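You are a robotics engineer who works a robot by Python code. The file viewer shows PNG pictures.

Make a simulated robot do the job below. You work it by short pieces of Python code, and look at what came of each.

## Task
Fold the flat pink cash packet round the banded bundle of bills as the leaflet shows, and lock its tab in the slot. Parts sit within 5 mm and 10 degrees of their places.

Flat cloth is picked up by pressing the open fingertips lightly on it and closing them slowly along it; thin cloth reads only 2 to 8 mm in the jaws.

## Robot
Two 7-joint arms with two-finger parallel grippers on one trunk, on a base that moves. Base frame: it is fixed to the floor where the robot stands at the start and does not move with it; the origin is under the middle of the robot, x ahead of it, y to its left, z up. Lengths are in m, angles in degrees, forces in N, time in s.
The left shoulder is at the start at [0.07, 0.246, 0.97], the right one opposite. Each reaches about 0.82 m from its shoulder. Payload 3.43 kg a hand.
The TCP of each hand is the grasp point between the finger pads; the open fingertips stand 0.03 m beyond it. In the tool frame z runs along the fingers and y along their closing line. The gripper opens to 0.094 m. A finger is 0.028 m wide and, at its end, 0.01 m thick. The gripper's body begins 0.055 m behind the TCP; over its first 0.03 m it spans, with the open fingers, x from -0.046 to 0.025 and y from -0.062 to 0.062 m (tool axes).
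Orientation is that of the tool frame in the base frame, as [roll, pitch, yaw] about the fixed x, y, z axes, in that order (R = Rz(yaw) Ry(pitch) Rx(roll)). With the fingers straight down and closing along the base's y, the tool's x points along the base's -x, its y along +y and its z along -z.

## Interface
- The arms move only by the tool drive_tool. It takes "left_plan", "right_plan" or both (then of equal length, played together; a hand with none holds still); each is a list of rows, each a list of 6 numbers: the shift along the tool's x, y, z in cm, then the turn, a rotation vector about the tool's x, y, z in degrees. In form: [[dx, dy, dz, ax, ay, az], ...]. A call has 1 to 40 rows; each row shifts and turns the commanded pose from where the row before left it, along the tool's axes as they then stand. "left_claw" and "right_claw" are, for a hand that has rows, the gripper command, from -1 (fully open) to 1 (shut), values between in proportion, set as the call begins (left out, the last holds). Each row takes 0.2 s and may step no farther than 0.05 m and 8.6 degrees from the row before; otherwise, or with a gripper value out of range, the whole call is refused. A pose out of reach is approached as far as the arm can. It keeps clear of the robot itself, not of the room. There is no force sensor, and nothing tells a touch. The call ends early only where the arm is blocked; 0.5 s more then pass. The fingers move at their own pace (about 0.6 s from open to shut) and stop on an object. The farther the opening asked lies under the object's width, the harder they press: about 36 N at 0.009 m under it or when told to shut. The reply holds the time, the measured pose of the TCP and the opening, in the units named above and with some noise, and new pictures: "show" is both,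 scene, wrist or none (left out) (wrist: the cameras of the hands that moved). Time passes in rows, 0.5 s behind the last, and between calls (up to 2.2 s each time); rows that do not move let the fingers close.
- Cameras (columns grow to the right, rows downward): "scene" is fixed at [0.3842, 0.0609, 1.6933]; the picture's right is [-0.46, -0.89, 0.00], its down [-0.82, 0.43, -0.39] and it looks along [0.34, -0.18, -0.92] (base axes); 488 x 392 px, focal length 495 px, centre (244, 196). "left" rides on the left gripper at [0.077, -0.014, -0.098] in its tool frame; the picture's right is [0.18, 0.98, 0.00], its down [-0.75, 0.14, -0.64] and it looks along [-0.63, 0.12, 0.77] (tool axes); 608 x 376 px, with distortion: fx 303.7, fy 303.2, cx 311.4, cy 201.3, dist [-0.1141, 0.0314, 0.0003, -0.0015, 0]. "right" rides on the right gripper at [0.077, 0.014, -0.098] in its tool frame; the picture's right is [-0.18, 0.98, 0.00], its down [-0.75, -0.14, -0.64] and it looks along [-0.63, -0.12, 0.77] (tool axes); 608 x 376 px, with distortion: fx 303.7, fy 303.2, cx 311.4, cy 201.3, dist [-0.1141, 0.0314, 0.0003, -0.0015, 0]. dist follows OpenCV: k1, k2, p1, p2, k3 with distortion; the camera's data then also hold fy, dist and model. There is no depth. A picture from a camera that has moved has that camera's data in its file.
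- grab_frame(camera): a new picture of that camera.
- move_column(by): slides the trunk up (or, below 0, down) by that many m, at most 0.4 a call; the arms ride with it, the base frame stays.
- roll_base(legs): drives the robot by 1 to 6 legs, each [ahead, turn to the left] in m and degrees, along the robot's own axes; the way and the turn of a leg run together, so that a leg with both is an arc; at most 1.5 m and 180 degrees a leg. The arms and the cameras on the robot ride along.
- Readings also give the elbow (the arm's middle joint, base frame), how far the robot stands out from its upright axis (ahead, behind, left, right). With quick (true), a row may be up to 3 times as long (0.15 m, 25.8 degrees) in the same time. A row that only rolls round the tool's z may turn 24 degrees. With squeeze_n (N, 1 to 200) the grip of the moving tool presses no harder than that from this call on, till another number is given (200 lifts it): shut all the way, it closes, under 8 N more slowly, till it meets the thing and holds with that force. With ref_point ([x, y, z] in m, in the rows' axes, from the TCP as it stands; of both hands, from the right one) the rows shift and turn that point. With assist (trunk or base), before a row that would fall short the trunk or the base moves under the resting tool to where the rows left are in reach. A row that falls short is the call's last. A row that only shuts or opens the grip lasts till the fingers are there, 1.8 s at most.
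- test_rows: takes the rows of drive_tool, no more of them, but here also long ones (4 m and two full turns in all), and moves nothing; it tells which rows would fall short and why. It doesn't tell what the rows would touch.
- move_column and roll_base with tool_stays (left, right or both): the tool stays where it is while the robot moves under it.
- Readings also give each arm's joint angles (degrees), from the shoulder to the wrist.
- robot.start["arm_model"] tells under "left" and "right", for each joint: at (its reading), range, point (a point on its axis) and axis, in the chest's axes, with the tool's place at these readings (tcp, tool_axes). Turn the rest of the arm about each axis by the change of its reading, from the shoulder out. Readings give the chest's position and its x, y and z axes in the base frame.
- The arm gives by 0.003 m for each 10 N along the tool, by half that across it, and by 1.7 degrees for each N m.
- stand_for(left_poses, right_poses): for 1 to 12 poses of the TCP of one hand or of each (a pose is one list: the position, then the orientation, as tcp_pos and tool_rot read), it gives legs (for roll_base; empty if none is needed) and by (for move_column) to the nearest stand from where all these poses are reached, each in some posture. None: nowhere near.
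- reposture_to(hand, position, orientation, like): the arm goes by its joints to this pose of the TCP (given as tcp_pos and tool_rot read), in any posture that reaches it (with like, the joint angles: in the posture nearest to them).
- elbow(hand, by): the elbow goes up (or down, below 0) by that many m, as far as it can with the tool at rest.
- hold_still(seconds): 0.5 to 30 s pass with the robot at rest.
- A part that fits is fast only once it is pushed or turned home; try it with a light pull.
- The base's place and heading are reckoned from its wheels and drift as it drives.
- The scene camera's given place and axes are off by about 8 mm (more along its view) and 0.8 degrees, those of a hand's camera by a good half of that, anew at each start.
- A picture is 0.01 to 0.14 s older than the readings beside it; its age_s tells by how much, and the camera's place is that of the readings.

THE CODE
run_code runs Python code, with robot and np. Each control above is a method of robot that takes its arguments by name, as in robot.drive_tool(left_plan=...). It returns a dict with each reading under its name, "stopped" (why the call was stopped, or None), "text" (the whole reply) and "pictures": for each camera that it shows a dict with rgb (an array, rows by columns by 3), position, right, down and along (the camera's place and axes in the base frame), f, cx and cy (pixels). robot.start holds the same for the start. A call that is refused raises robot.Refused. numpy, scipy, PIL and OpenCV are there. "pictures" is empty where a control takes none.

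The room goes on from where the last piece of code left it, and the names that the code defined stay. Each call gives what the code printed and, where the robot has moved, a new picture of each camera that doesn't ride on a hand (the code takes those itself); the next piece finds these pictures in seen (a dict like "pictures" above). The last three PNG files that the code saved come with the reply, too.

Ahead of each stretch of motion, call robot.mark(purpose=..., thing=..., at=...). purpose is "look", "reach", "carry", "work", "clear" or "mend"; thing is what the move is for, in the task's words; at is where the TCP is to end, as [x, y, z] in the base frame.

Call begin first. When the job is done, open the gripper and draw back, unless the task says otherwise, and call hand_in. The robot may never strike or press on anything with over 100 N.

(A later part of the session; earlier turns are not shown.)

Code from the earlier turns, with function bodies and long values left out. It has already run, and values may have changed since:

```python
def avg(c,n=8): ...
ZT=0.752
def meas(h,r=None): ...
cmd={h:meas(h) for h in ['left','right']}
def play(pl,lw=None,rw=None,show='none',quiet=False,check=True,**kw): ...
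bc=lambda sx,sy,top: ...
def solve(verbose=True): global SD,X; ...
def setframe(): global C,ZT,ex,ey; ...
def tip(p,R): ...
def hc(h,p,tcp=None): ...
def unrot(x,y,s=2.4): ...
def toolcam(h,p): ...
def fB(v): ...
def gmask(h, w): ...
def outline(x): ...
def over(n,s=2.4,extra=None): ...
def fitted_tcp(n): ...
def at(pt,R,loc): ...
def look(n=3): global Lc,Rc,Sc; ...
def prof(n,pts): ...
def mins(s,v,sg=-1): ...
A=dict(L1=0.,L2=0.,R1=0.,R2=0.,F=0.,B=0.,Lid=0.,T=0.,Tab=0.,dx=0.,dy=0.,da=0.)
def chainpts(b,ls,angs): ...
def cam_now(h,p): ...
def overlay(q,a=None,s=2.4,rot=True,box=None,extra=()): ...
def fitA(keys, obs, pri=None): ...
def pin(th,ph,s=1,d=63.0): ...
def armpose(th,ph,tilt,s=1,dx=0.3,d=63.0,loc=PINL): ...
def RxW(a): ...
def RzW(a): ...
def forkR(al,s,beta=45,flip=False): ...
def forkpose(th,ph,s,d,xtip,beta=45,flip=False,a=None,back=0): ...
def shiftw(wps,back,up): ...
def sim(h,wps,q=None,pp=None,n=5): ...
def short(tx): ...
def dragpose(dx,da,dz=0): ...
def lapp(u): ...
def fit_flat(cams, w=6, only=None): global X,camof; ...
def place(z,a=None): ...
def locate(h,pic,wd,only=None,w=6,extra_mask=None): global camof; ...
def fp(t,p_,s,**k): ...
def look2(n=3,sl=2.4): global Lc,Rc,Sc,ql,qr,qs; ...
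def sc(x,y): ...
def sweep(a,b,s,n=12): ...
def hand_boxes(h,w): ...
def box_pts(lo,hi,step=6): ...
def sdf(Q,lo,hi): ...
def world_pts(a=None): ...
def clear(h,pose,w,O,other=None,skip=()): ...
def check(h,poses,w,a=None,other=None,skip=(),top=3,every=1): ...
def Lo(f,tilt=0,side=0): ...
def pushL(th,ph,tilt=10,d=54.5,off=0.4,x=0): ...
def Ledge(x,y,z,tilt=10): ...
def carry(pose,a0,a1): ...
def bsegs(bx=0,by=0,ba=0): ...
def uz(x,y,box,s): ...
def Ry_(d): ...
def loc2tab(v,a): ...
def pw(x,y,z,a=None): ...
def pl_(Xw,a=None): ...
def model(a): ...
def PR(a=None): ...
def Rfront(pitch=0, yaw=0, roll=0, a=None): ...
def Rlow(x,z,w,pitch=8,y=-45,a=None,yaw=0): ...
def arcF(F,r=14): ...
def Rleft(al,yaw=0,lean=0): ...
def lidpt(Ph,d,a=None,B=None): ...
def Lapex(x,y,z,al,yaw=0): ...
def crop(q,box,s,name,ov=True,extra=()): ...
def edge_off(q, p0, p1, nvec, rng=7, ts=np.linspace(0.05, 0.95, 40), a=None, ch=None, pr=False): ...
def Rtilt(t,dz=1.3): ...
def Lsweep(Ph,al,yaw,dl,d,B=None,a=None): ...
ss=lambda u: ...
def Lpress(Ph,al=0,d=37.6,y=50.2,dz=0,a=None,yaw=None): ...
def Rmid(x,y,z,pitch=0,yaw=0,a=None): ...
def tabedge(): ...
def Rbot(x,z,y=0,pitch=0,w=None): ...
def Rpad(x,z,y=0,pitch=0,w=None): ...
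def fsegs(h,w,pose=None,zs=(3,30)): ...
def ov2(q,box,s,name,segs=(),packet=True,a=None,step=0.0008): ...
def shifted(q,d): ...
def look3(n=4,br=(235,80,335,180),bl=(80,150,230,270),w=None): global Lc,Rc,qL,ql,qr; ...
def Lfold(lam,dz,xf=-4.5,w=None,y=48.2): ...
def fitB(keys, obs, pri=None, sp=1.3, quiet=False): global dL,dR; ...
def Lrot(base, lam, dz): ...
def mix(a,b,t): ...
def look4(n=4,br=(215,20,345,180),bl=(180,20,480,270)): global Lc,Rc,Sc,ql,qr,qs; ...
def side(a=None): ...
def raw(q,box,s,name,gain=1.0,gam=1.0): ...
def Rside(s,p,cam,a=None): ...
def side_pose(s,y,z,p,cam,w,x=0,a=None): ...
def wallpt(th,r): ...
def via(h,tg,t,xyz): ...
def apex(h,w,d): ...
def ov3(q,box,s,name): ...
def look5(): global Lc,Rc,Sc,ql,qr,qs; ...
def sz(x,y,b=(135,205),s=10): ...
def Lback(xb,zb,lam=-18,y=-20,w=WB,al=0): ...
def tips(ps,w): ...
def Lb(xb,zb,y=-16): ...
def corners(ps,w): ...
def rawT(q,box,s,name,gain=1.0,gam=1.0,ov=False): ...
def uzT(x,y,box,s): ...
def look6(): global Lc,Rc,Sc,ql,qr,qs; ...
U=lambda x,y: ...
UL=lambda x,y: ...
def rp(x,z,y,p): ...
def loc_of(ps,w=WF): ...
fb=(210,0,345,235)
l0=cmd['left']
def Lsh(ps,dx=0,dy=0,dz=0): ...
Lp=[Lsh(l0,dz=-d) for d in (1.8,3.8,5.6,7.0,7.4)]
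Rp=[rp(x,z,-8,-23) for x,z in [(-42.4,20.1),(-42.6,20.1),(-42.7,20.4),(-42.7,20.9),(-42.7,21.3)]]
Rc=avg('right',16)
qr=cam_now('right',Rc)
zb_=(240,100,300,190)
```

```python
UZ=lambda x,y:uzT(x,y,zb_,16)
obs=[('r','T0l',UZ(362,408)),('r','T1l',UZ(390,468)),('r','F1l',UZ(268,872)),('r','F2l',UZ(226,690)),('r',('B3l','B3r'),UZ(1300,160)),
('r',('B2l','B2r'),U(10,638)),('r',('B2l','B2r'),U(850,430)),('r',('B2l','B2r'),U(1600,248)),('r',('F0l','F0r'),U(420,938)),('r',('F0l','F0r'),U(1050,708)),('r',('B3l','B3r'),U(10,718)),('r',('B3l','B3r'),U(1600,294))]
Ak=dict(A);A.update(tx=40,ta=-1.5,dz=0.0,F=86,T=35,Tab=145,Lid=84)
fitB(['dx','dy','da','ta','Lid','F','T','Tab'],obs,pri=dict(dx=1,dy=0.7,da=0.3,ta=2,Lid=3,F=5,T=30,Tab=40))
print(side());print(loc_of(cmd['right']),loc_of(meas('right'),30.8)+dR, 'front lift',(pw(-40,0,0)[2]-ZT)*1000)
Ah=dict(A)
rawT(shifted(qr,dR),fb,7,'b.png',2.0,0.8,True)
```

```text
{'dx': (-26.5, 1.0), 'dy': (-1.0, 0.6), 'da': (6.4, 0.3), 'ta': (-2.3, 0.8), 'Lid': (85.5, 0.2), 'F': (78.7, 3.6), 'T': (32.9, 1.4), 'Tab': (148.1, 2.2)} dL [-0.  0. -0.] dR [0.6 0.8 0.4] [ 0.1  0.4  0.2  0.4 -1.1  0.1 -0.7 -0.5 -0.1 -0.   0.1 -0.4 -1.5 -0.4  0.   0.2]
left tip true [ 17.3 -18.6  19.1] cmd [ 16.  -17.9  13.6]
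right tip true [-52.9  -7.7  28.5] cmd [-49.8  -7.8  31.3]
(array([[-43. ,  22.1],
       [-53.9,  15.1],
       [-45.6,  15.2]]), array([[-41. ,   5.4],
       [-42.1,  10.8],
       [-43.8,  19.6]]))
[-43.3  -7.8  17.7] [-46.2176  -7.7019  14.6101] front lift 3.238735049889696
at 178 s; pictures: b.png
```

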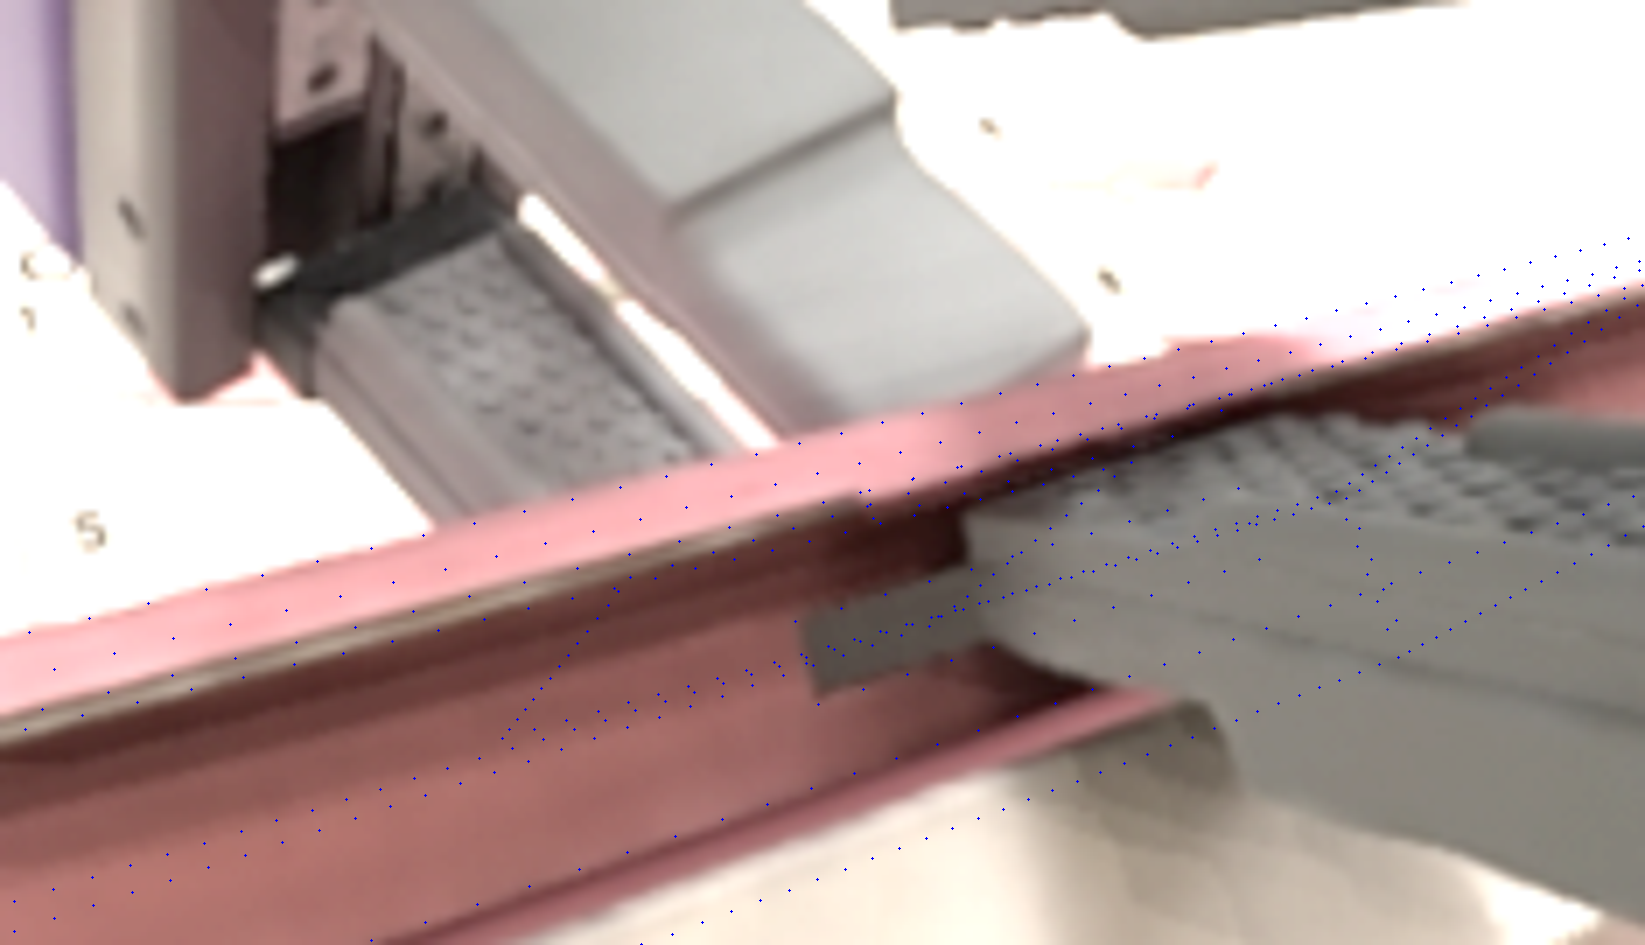

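```python
A.update({k:Ak[k] for k in ('dx','dy','da','ta','tx','dz')})
l0=cmd['left']
Lp=[Lsh(l0,dz=-d) for d in (1.5,2.9,3.6)]
Rp=[rp(x,z,-8,-23) for x,z in [(-43.0,21.6),(-43.2,22.0),(-43.2,22.3)]]
play({'left':Lp,'right':Rp})
look6()
Rc=avg('right',16);qr=cam_now('right',Rc);rawT(qr,zb_,16,'b.png',3.0,0.7)
```

```text
t 178.9 stopped None
  left P [ 0.5 -7.5 45.7] err mm [ 0.7 -0.6  7.6] deg [-0.2 -0.   0.1] w 0.0484 q [97.8, 3.3, 63.5, 34.9, -6.0, -104.3, -21.5]
  right P [-105.   -18.8   20.7] err mm [-3.3 -1.6 -3.3] deg [-0.1  0.3 -0.2] w 0.0308 q [95.3, -8.5, 34.5, 97.2, -130.9, -146.7, -67.5]
[[-6.7, -5.4, 21.8], [-4.2, -32.0, 30.1], [38.2, -5.8, 7.0], [40.6, -32.5, 15.3]] [[-46.6, 4.6, 18.7], [-46.7, -23.4, 18.7], [-58.3, 4.7, 46.7], [-58.4, -23.3, 46.7]]
at 179 s; pictures: scene, a.png, c.png, b.png
```

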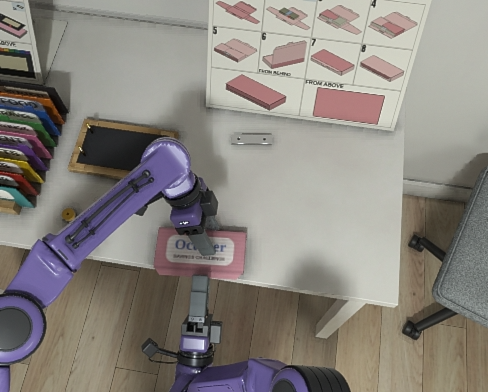

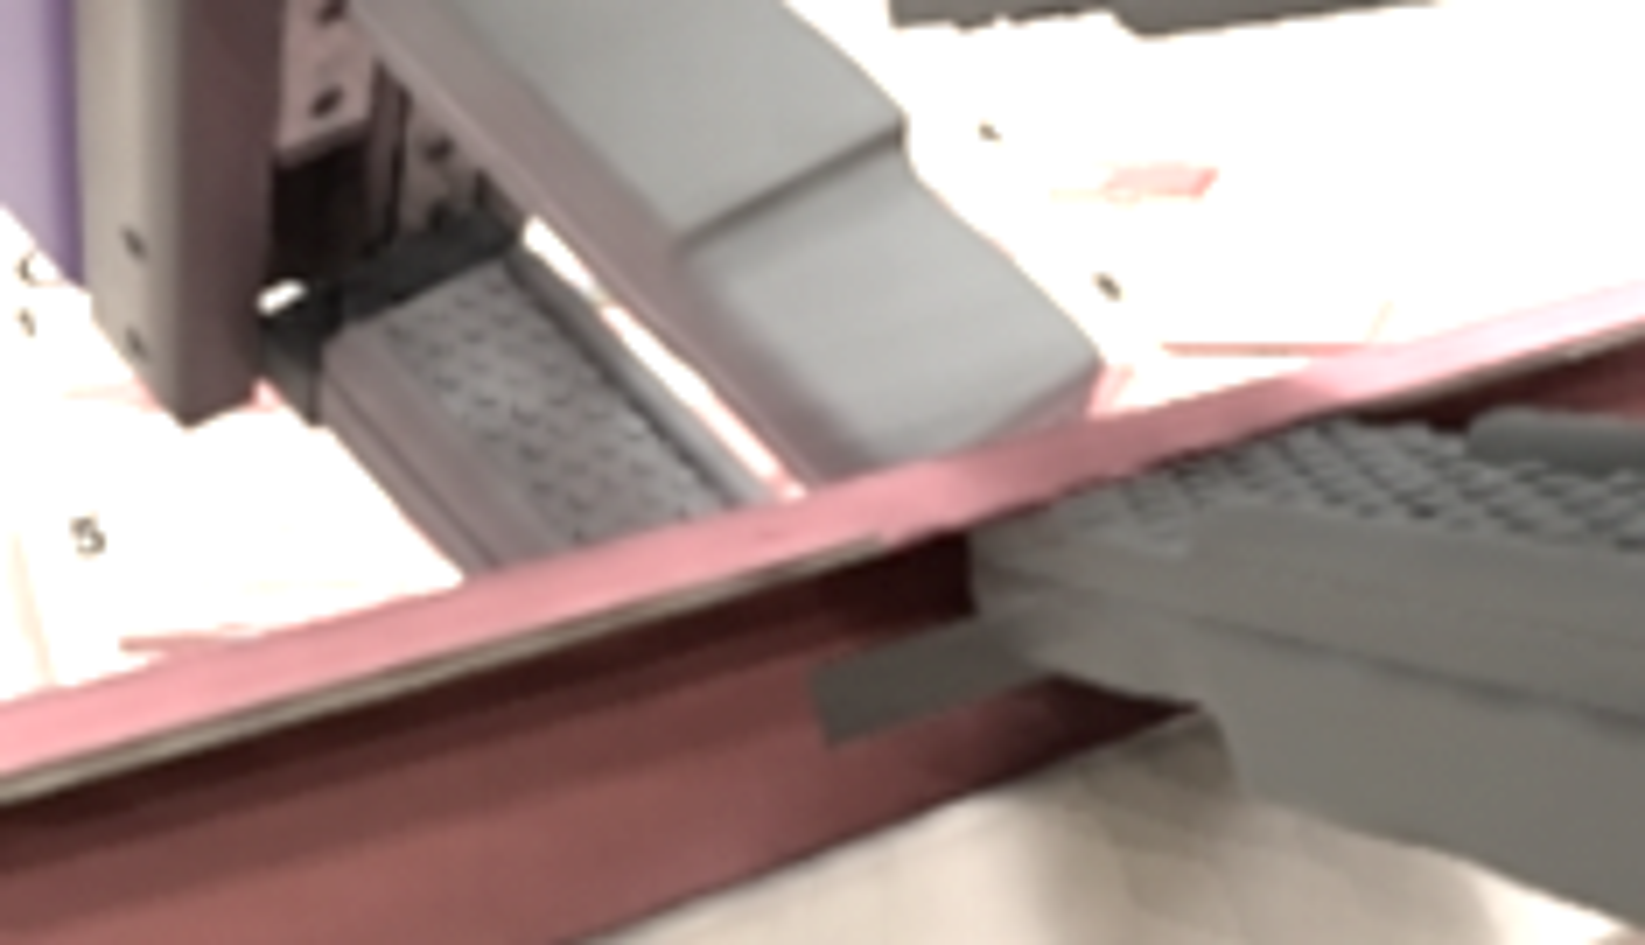

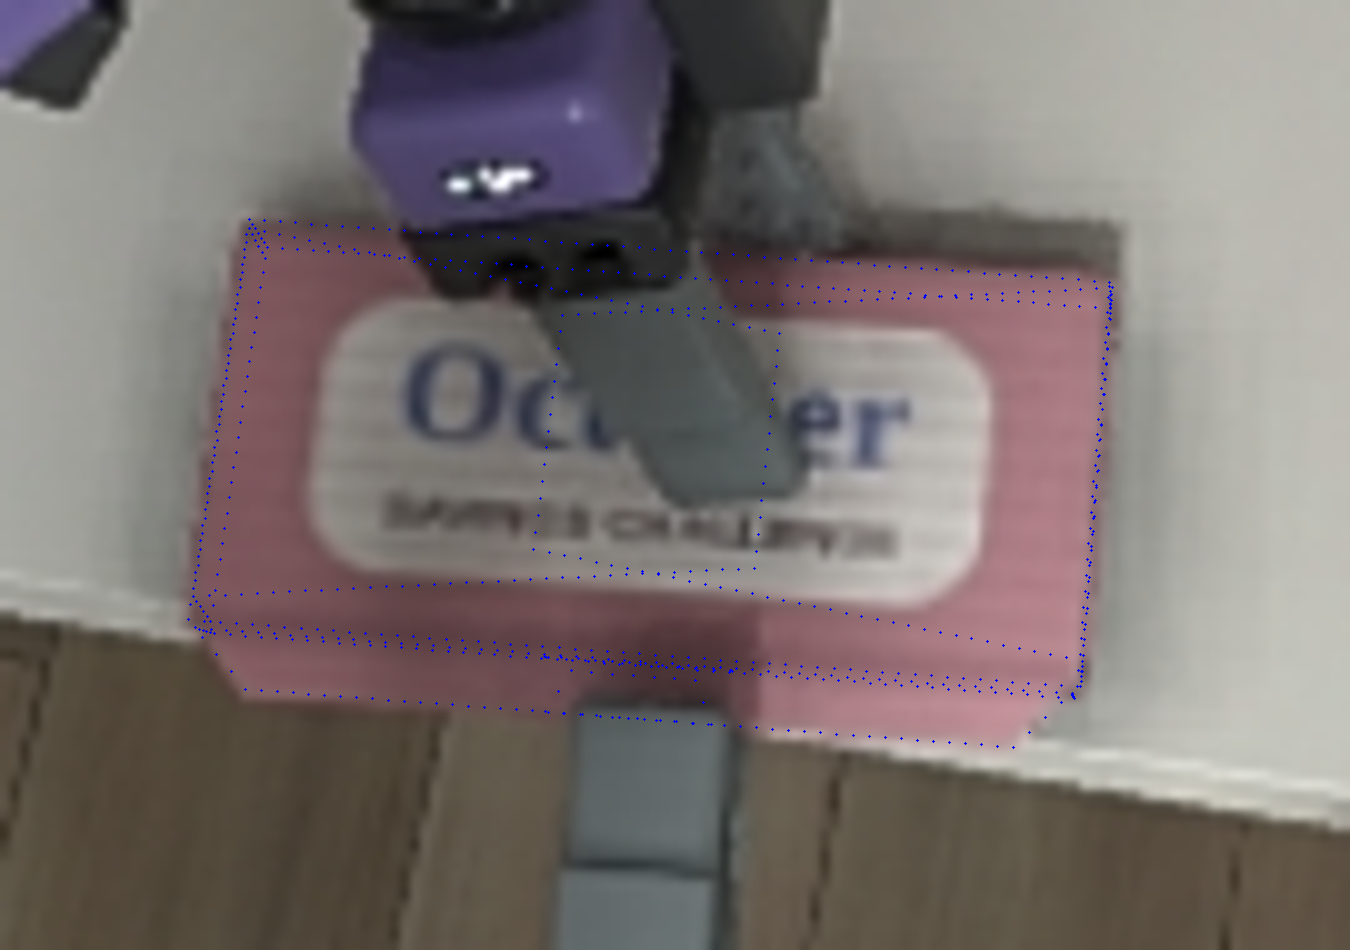

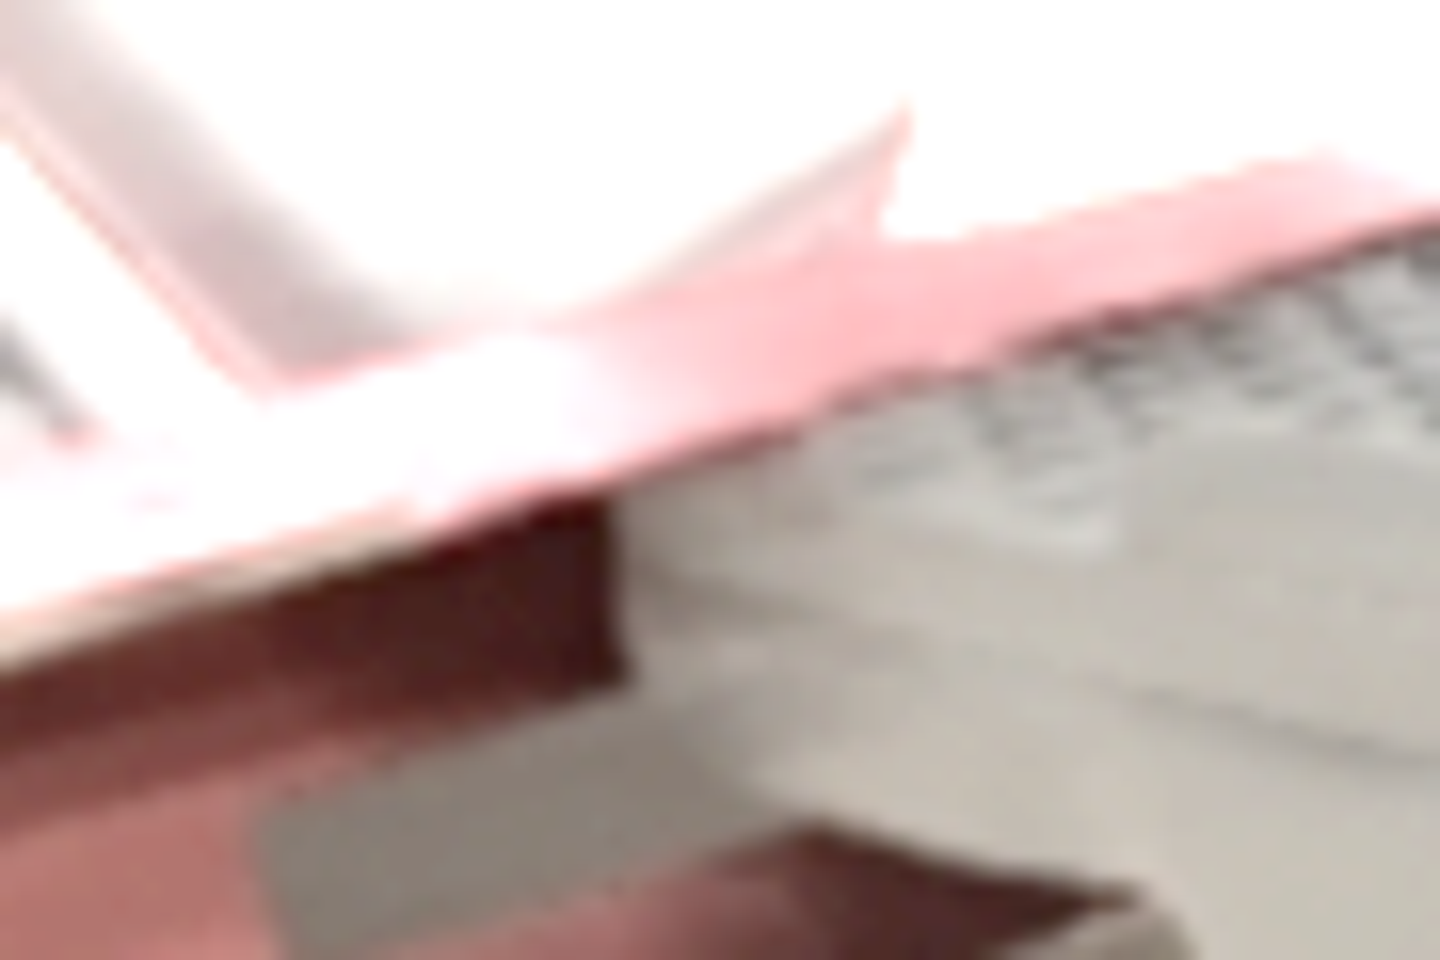

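```python
Rp=[rp(x,z,y,p) for x,z,y,p in [(-43.2,19.5,-8,-20.5),(-43,16.2,-8,-16.5),(-43.4,13.6,-8,-12),(-46.2,12.1,-8,-8),(-51,11.2,-9,-4),(-55.5,12,-10.5,-1.5),(-56.5,14.5,-12,0)]]
robot.mark(purpose='reach',thing='tuck flap with the tab',at=[float(v) for v in Rp[-1][0]])
play({'right':Rp})
look6()
rawT(qr,zb_,16,'b.png',2.2,0.75)
```

```text
t 181.5 stopped None
  right P [-113.5  -24.    27.7] err mm [-2.5 -1.7 -1.4] deg [-0.3 -0.3  0.1] w 0.0305 q [113.3, -8.7, 37.4, 113.5, -127.4, -116.9, -81.8]
[[-7.2, -5.2, 21.9], [-4.8, -31.8, 30.1], [37.5, -5.7, 6.9], [40.0, -32.3, 15.2]] [[-59.1, 0.6, 13.1], [-59.1, -27.4, 13.2], [-59.3, 0.7, 43.5], [-59.3, -27.3, 43.6]]
at 182 s; pictures: scene, a.png, c.png, b.png
```

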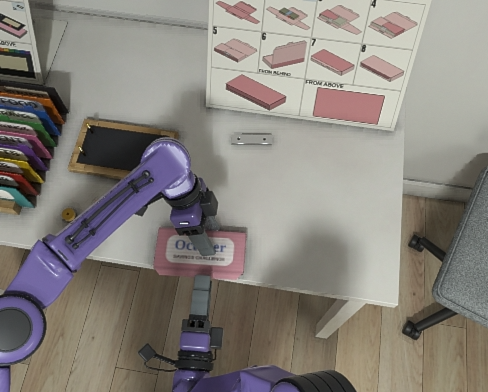

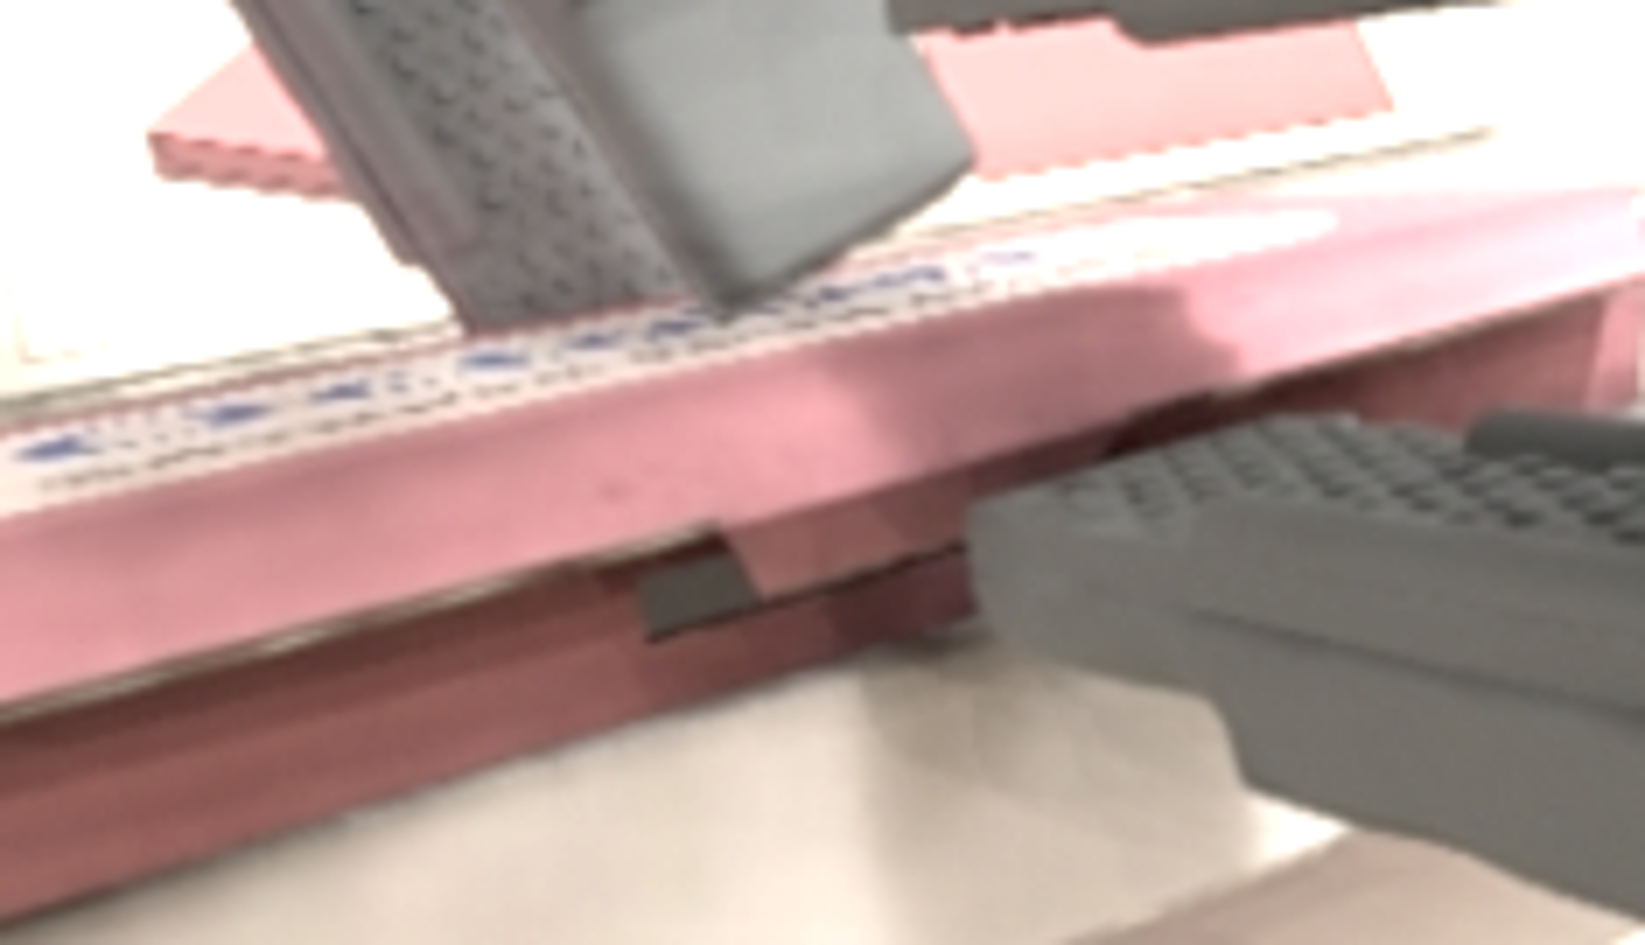

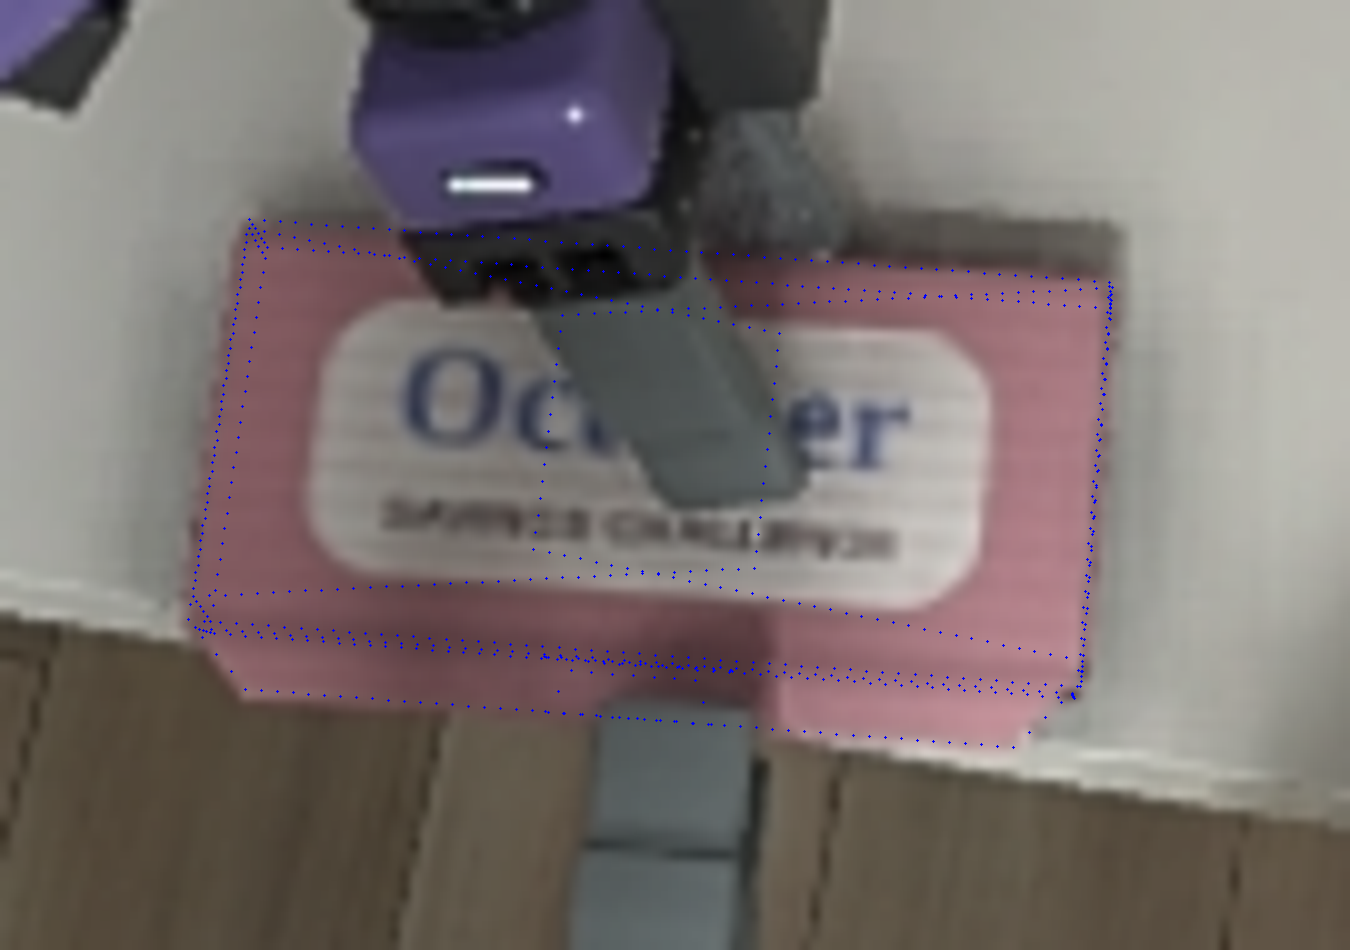

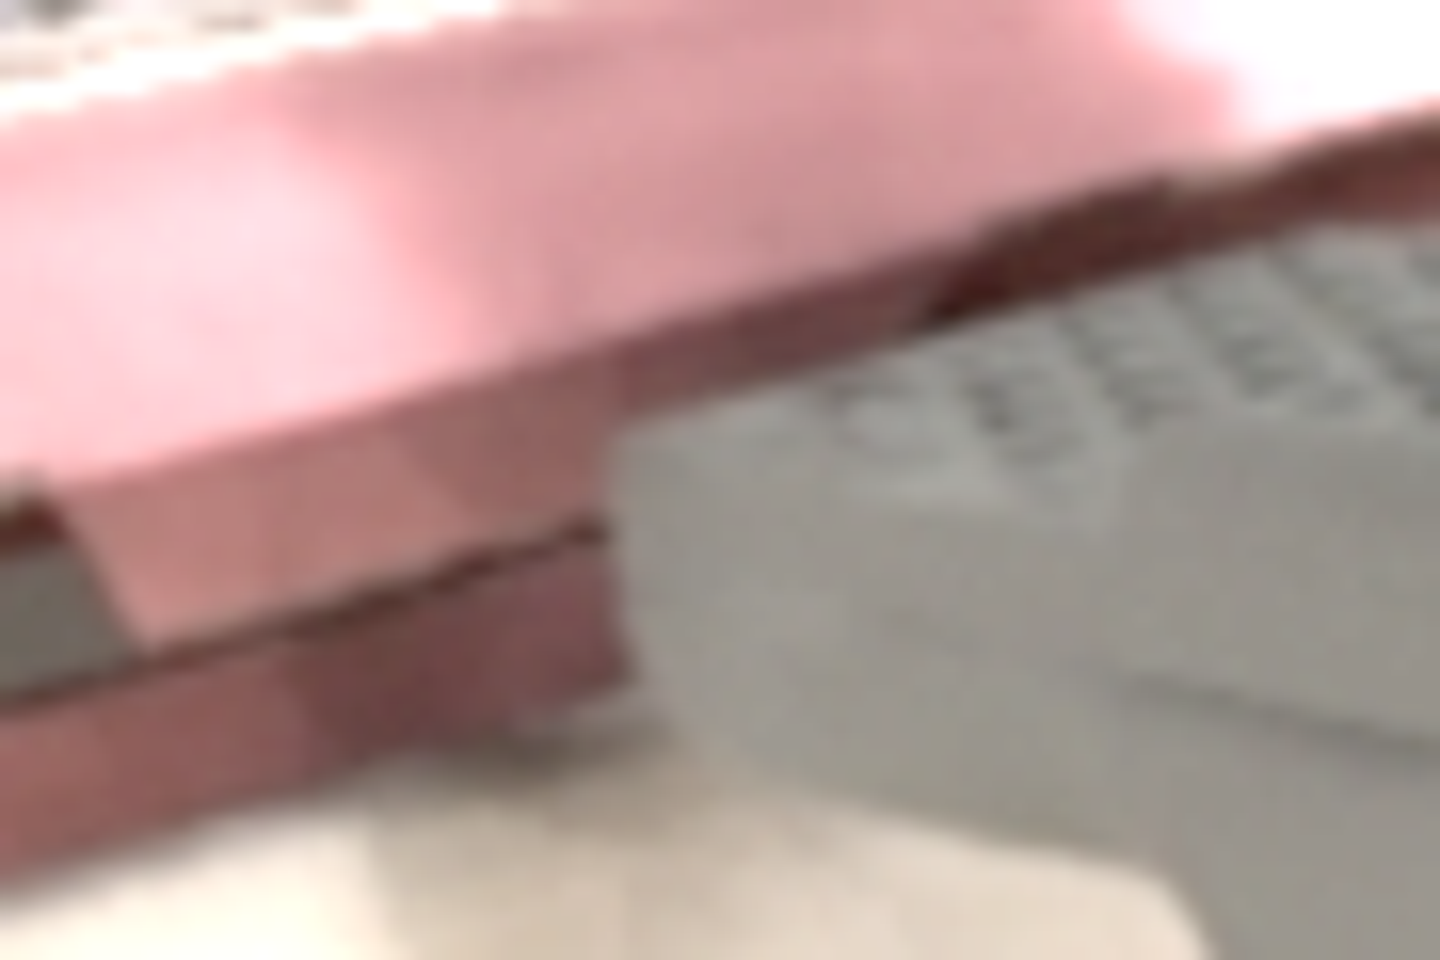

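```python
Rc=avg('right',12);qr=cam_now('right',Rc)
fb2=(225,0,345,376)
rawT(qr,fb2,4,'a.png',1.4,0.85)
eb=(275,195,325,265);rawT(qr,eb,16,'c.png',1.3,0.9)
obs=[('r','T0l',UZ(45,482)),('r','T0r',UZ(985,232)),('r','T1l',UZ(140,655)),('r',('T1l','T1r'),UZ(590,520)),('r','F1l',U(650,644)),('r','F2l',U(635,572)),
('r',('F0l','F0r'),U(30,912)),('r',('F0l','F0r'),U(780,675)),('r',('B3l','B3r'),U(10,702)),('r',('B3l','B3r'),U(1500,316)),('r',('B1l','B1r'),U(10,422)),('r',('B1l','B1r'),U(650,303))]
A.update(F=72,T=40,Tab=92,Lid=85.5)
fitB(['dx','dy','da','Lid','F','T','Tab'],obs,pri=dict(dx=1,dy=0.7,da=0.3,Lid=0.4,F=8,T=30,Tab=40))
print(side());print(loc_of(cmd['right']),loc_of(meas('right'),30.5)+dR)
rawT(shifted(qr,dR),fb,7,'b.png',1.7,0.85,True)
```

```text
{'dx': (-26.6, 0.9), 'dy': (-0.9, 0.6), 'da': (6.4, 0.3), 'Lid': (85.3, 0.3), 'F': (79.2, 3.4), 'T': (35.1, 3.4), 'Tab': (90.4, 3.7)} dL [ 0. -0.  0.] dR [0.8 0.4 0.3] [ 0.4 -0.1  0.1 -0.   0.4  0.4  0.1 -0.4 -0.7 -0.2  0.3 -1.  -0.2  0.5  0.4  0.5 -0.2]
left tip true [ 16.8 -18.7  18.5] cmd [ 16.7 -18.1  10.9]
right tip true [-58.  -12.7  28.6] cmd [-56.1 -11.8  29.5]
(array([[-43. ,  22.5],
       [-53.7,  15.1],
       [-48.9,   8.3]]), array([[-40.9,   5.4],
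       [-42. ,  10.8],
       [-43.7,  19.6]]))
[-56.1 -11.8  14.5] [-57.9413 -12.8689  13.3803]
at 182 s; pictures: a.png, c.png, b.png
```

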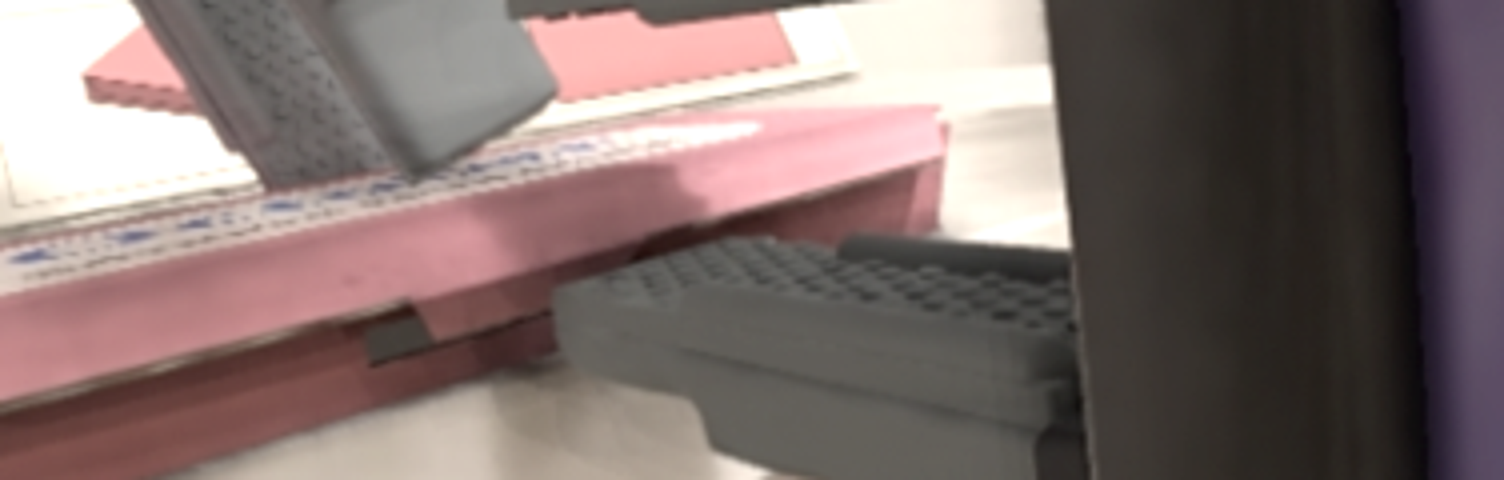

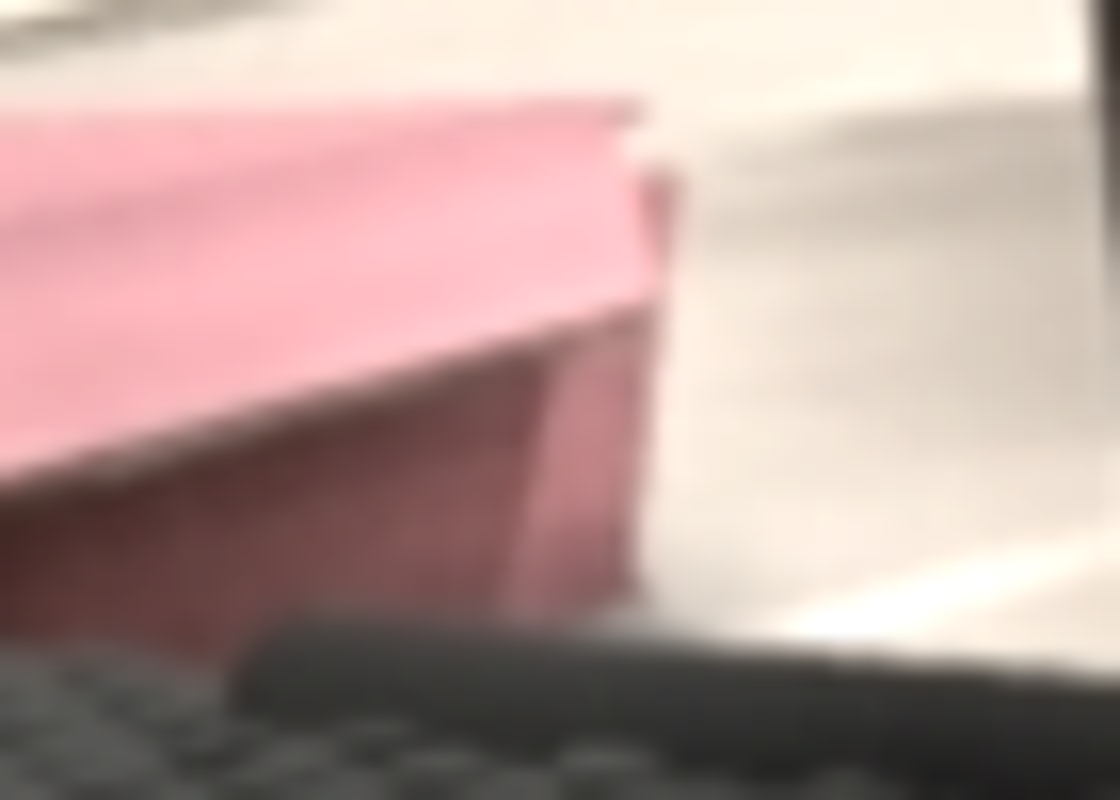

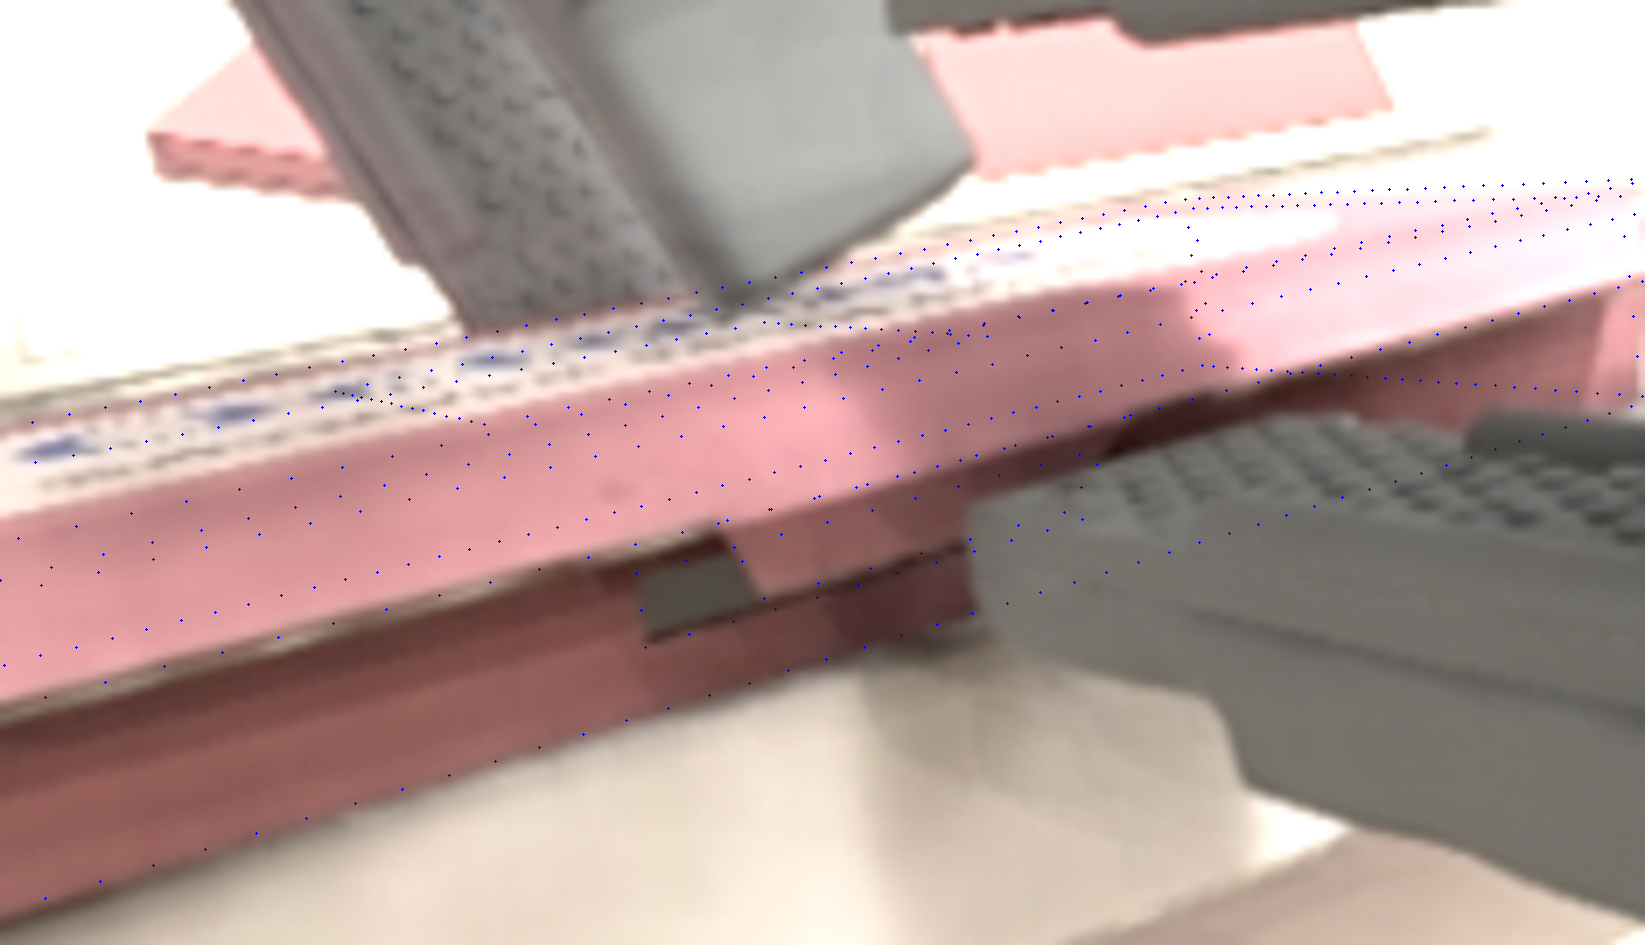

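```python
UE=lambda x,y:uzT(x,y,eb,16)
fitB(['dx','dy','da','Lid','F','T','Tab'],obs+[('r','B2r',UE(640,108)),('r','B3r',UE(660,300)),('r','F3r',UE(683,172)),('r','F0r',UE(637,600))],pri=dict(dx=1,dy=0.7,da=0.3,Lid=0.4,F=8,T=30,Tab=40));print(side())
A.update(dx=-26.4,dy=-0.9,da=6.35)
Rp=[rp(x,z,-12,0) for x,z in [(-56.3,17.2),(-54.8,18.9),(-52,18.3),(-49.3,16.4),(-46.6,14.9),(-44.6,14.1)]]
robot.mark(purpose='work',thing='tab into the slot',at=[float(v) for v in rp(-37,13.2,-12,0)[0]])
play({'right':Rp})
look6()
rawT(qr,(240,80,300,170),16,'b.png',2.2,0.75);rawT(qr,eb,16,'c.png',1.3,0.9)
```

```text
{'dx': (-26.5, 0.8), 'dy': (-1.0, 0.6), 'da': (6.6, 0.2), 'Lid': (85.5, 0.2), 'F': (74.6, 1.6), 'T': (32.7, 2.0), 'Tab': (91.6, 2.7)} dL [ 0. -0. -0.] dR [-0.2  0.4  0.4] [ 0.5 -0.2  0.2 -0.5  0.4  0.4  0.1 -0.7 -0.6 -0.8  0.7 -1.1 -0.4  0.5  0.2  0.7 -0.1  0.6  0.2 -0.6  0.7  0.2 -0.6  0.3  0. ]
left tip true [ 16.6 -18.6  18.5] cmd [ 16.5 -18.   10.9]
right tip true [-59.1 -12.5  28.8] cmd [-56.2 -11.5  29.5]
(array([[-43. ,  22.2],
       [-53.9,  15.2],
       [-49.2,   8.3]]), array([[-41.3,   5.3],
       [-42.8,  10.6],
       [-45.2,  19.3]]))
t 183.2 stopped None
  right P [-101.5  -21.7   28.3] err mm [-2.1 -0.6 -0.4] deg [-0.3 -0.1  0.2] w 0.0307 q [113.8, -9.5, 36.4, 111.4, -128.8, -113.2, -82.9]
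[[-7.2, -5.1, 22.9], [-4.7, -31.7, 31.1], [37.6, -5.5, 7.9], [40.1, -32.2, 16.2]] [[-46.8, 1.7, 13.5], [-46.7, -26.3, 13.6], [-46.8, 1.8, 43.9], [-46.7, -26.2, 44.0]]
at 183 s; pictures: scene, a.png, b.png, c.png
```

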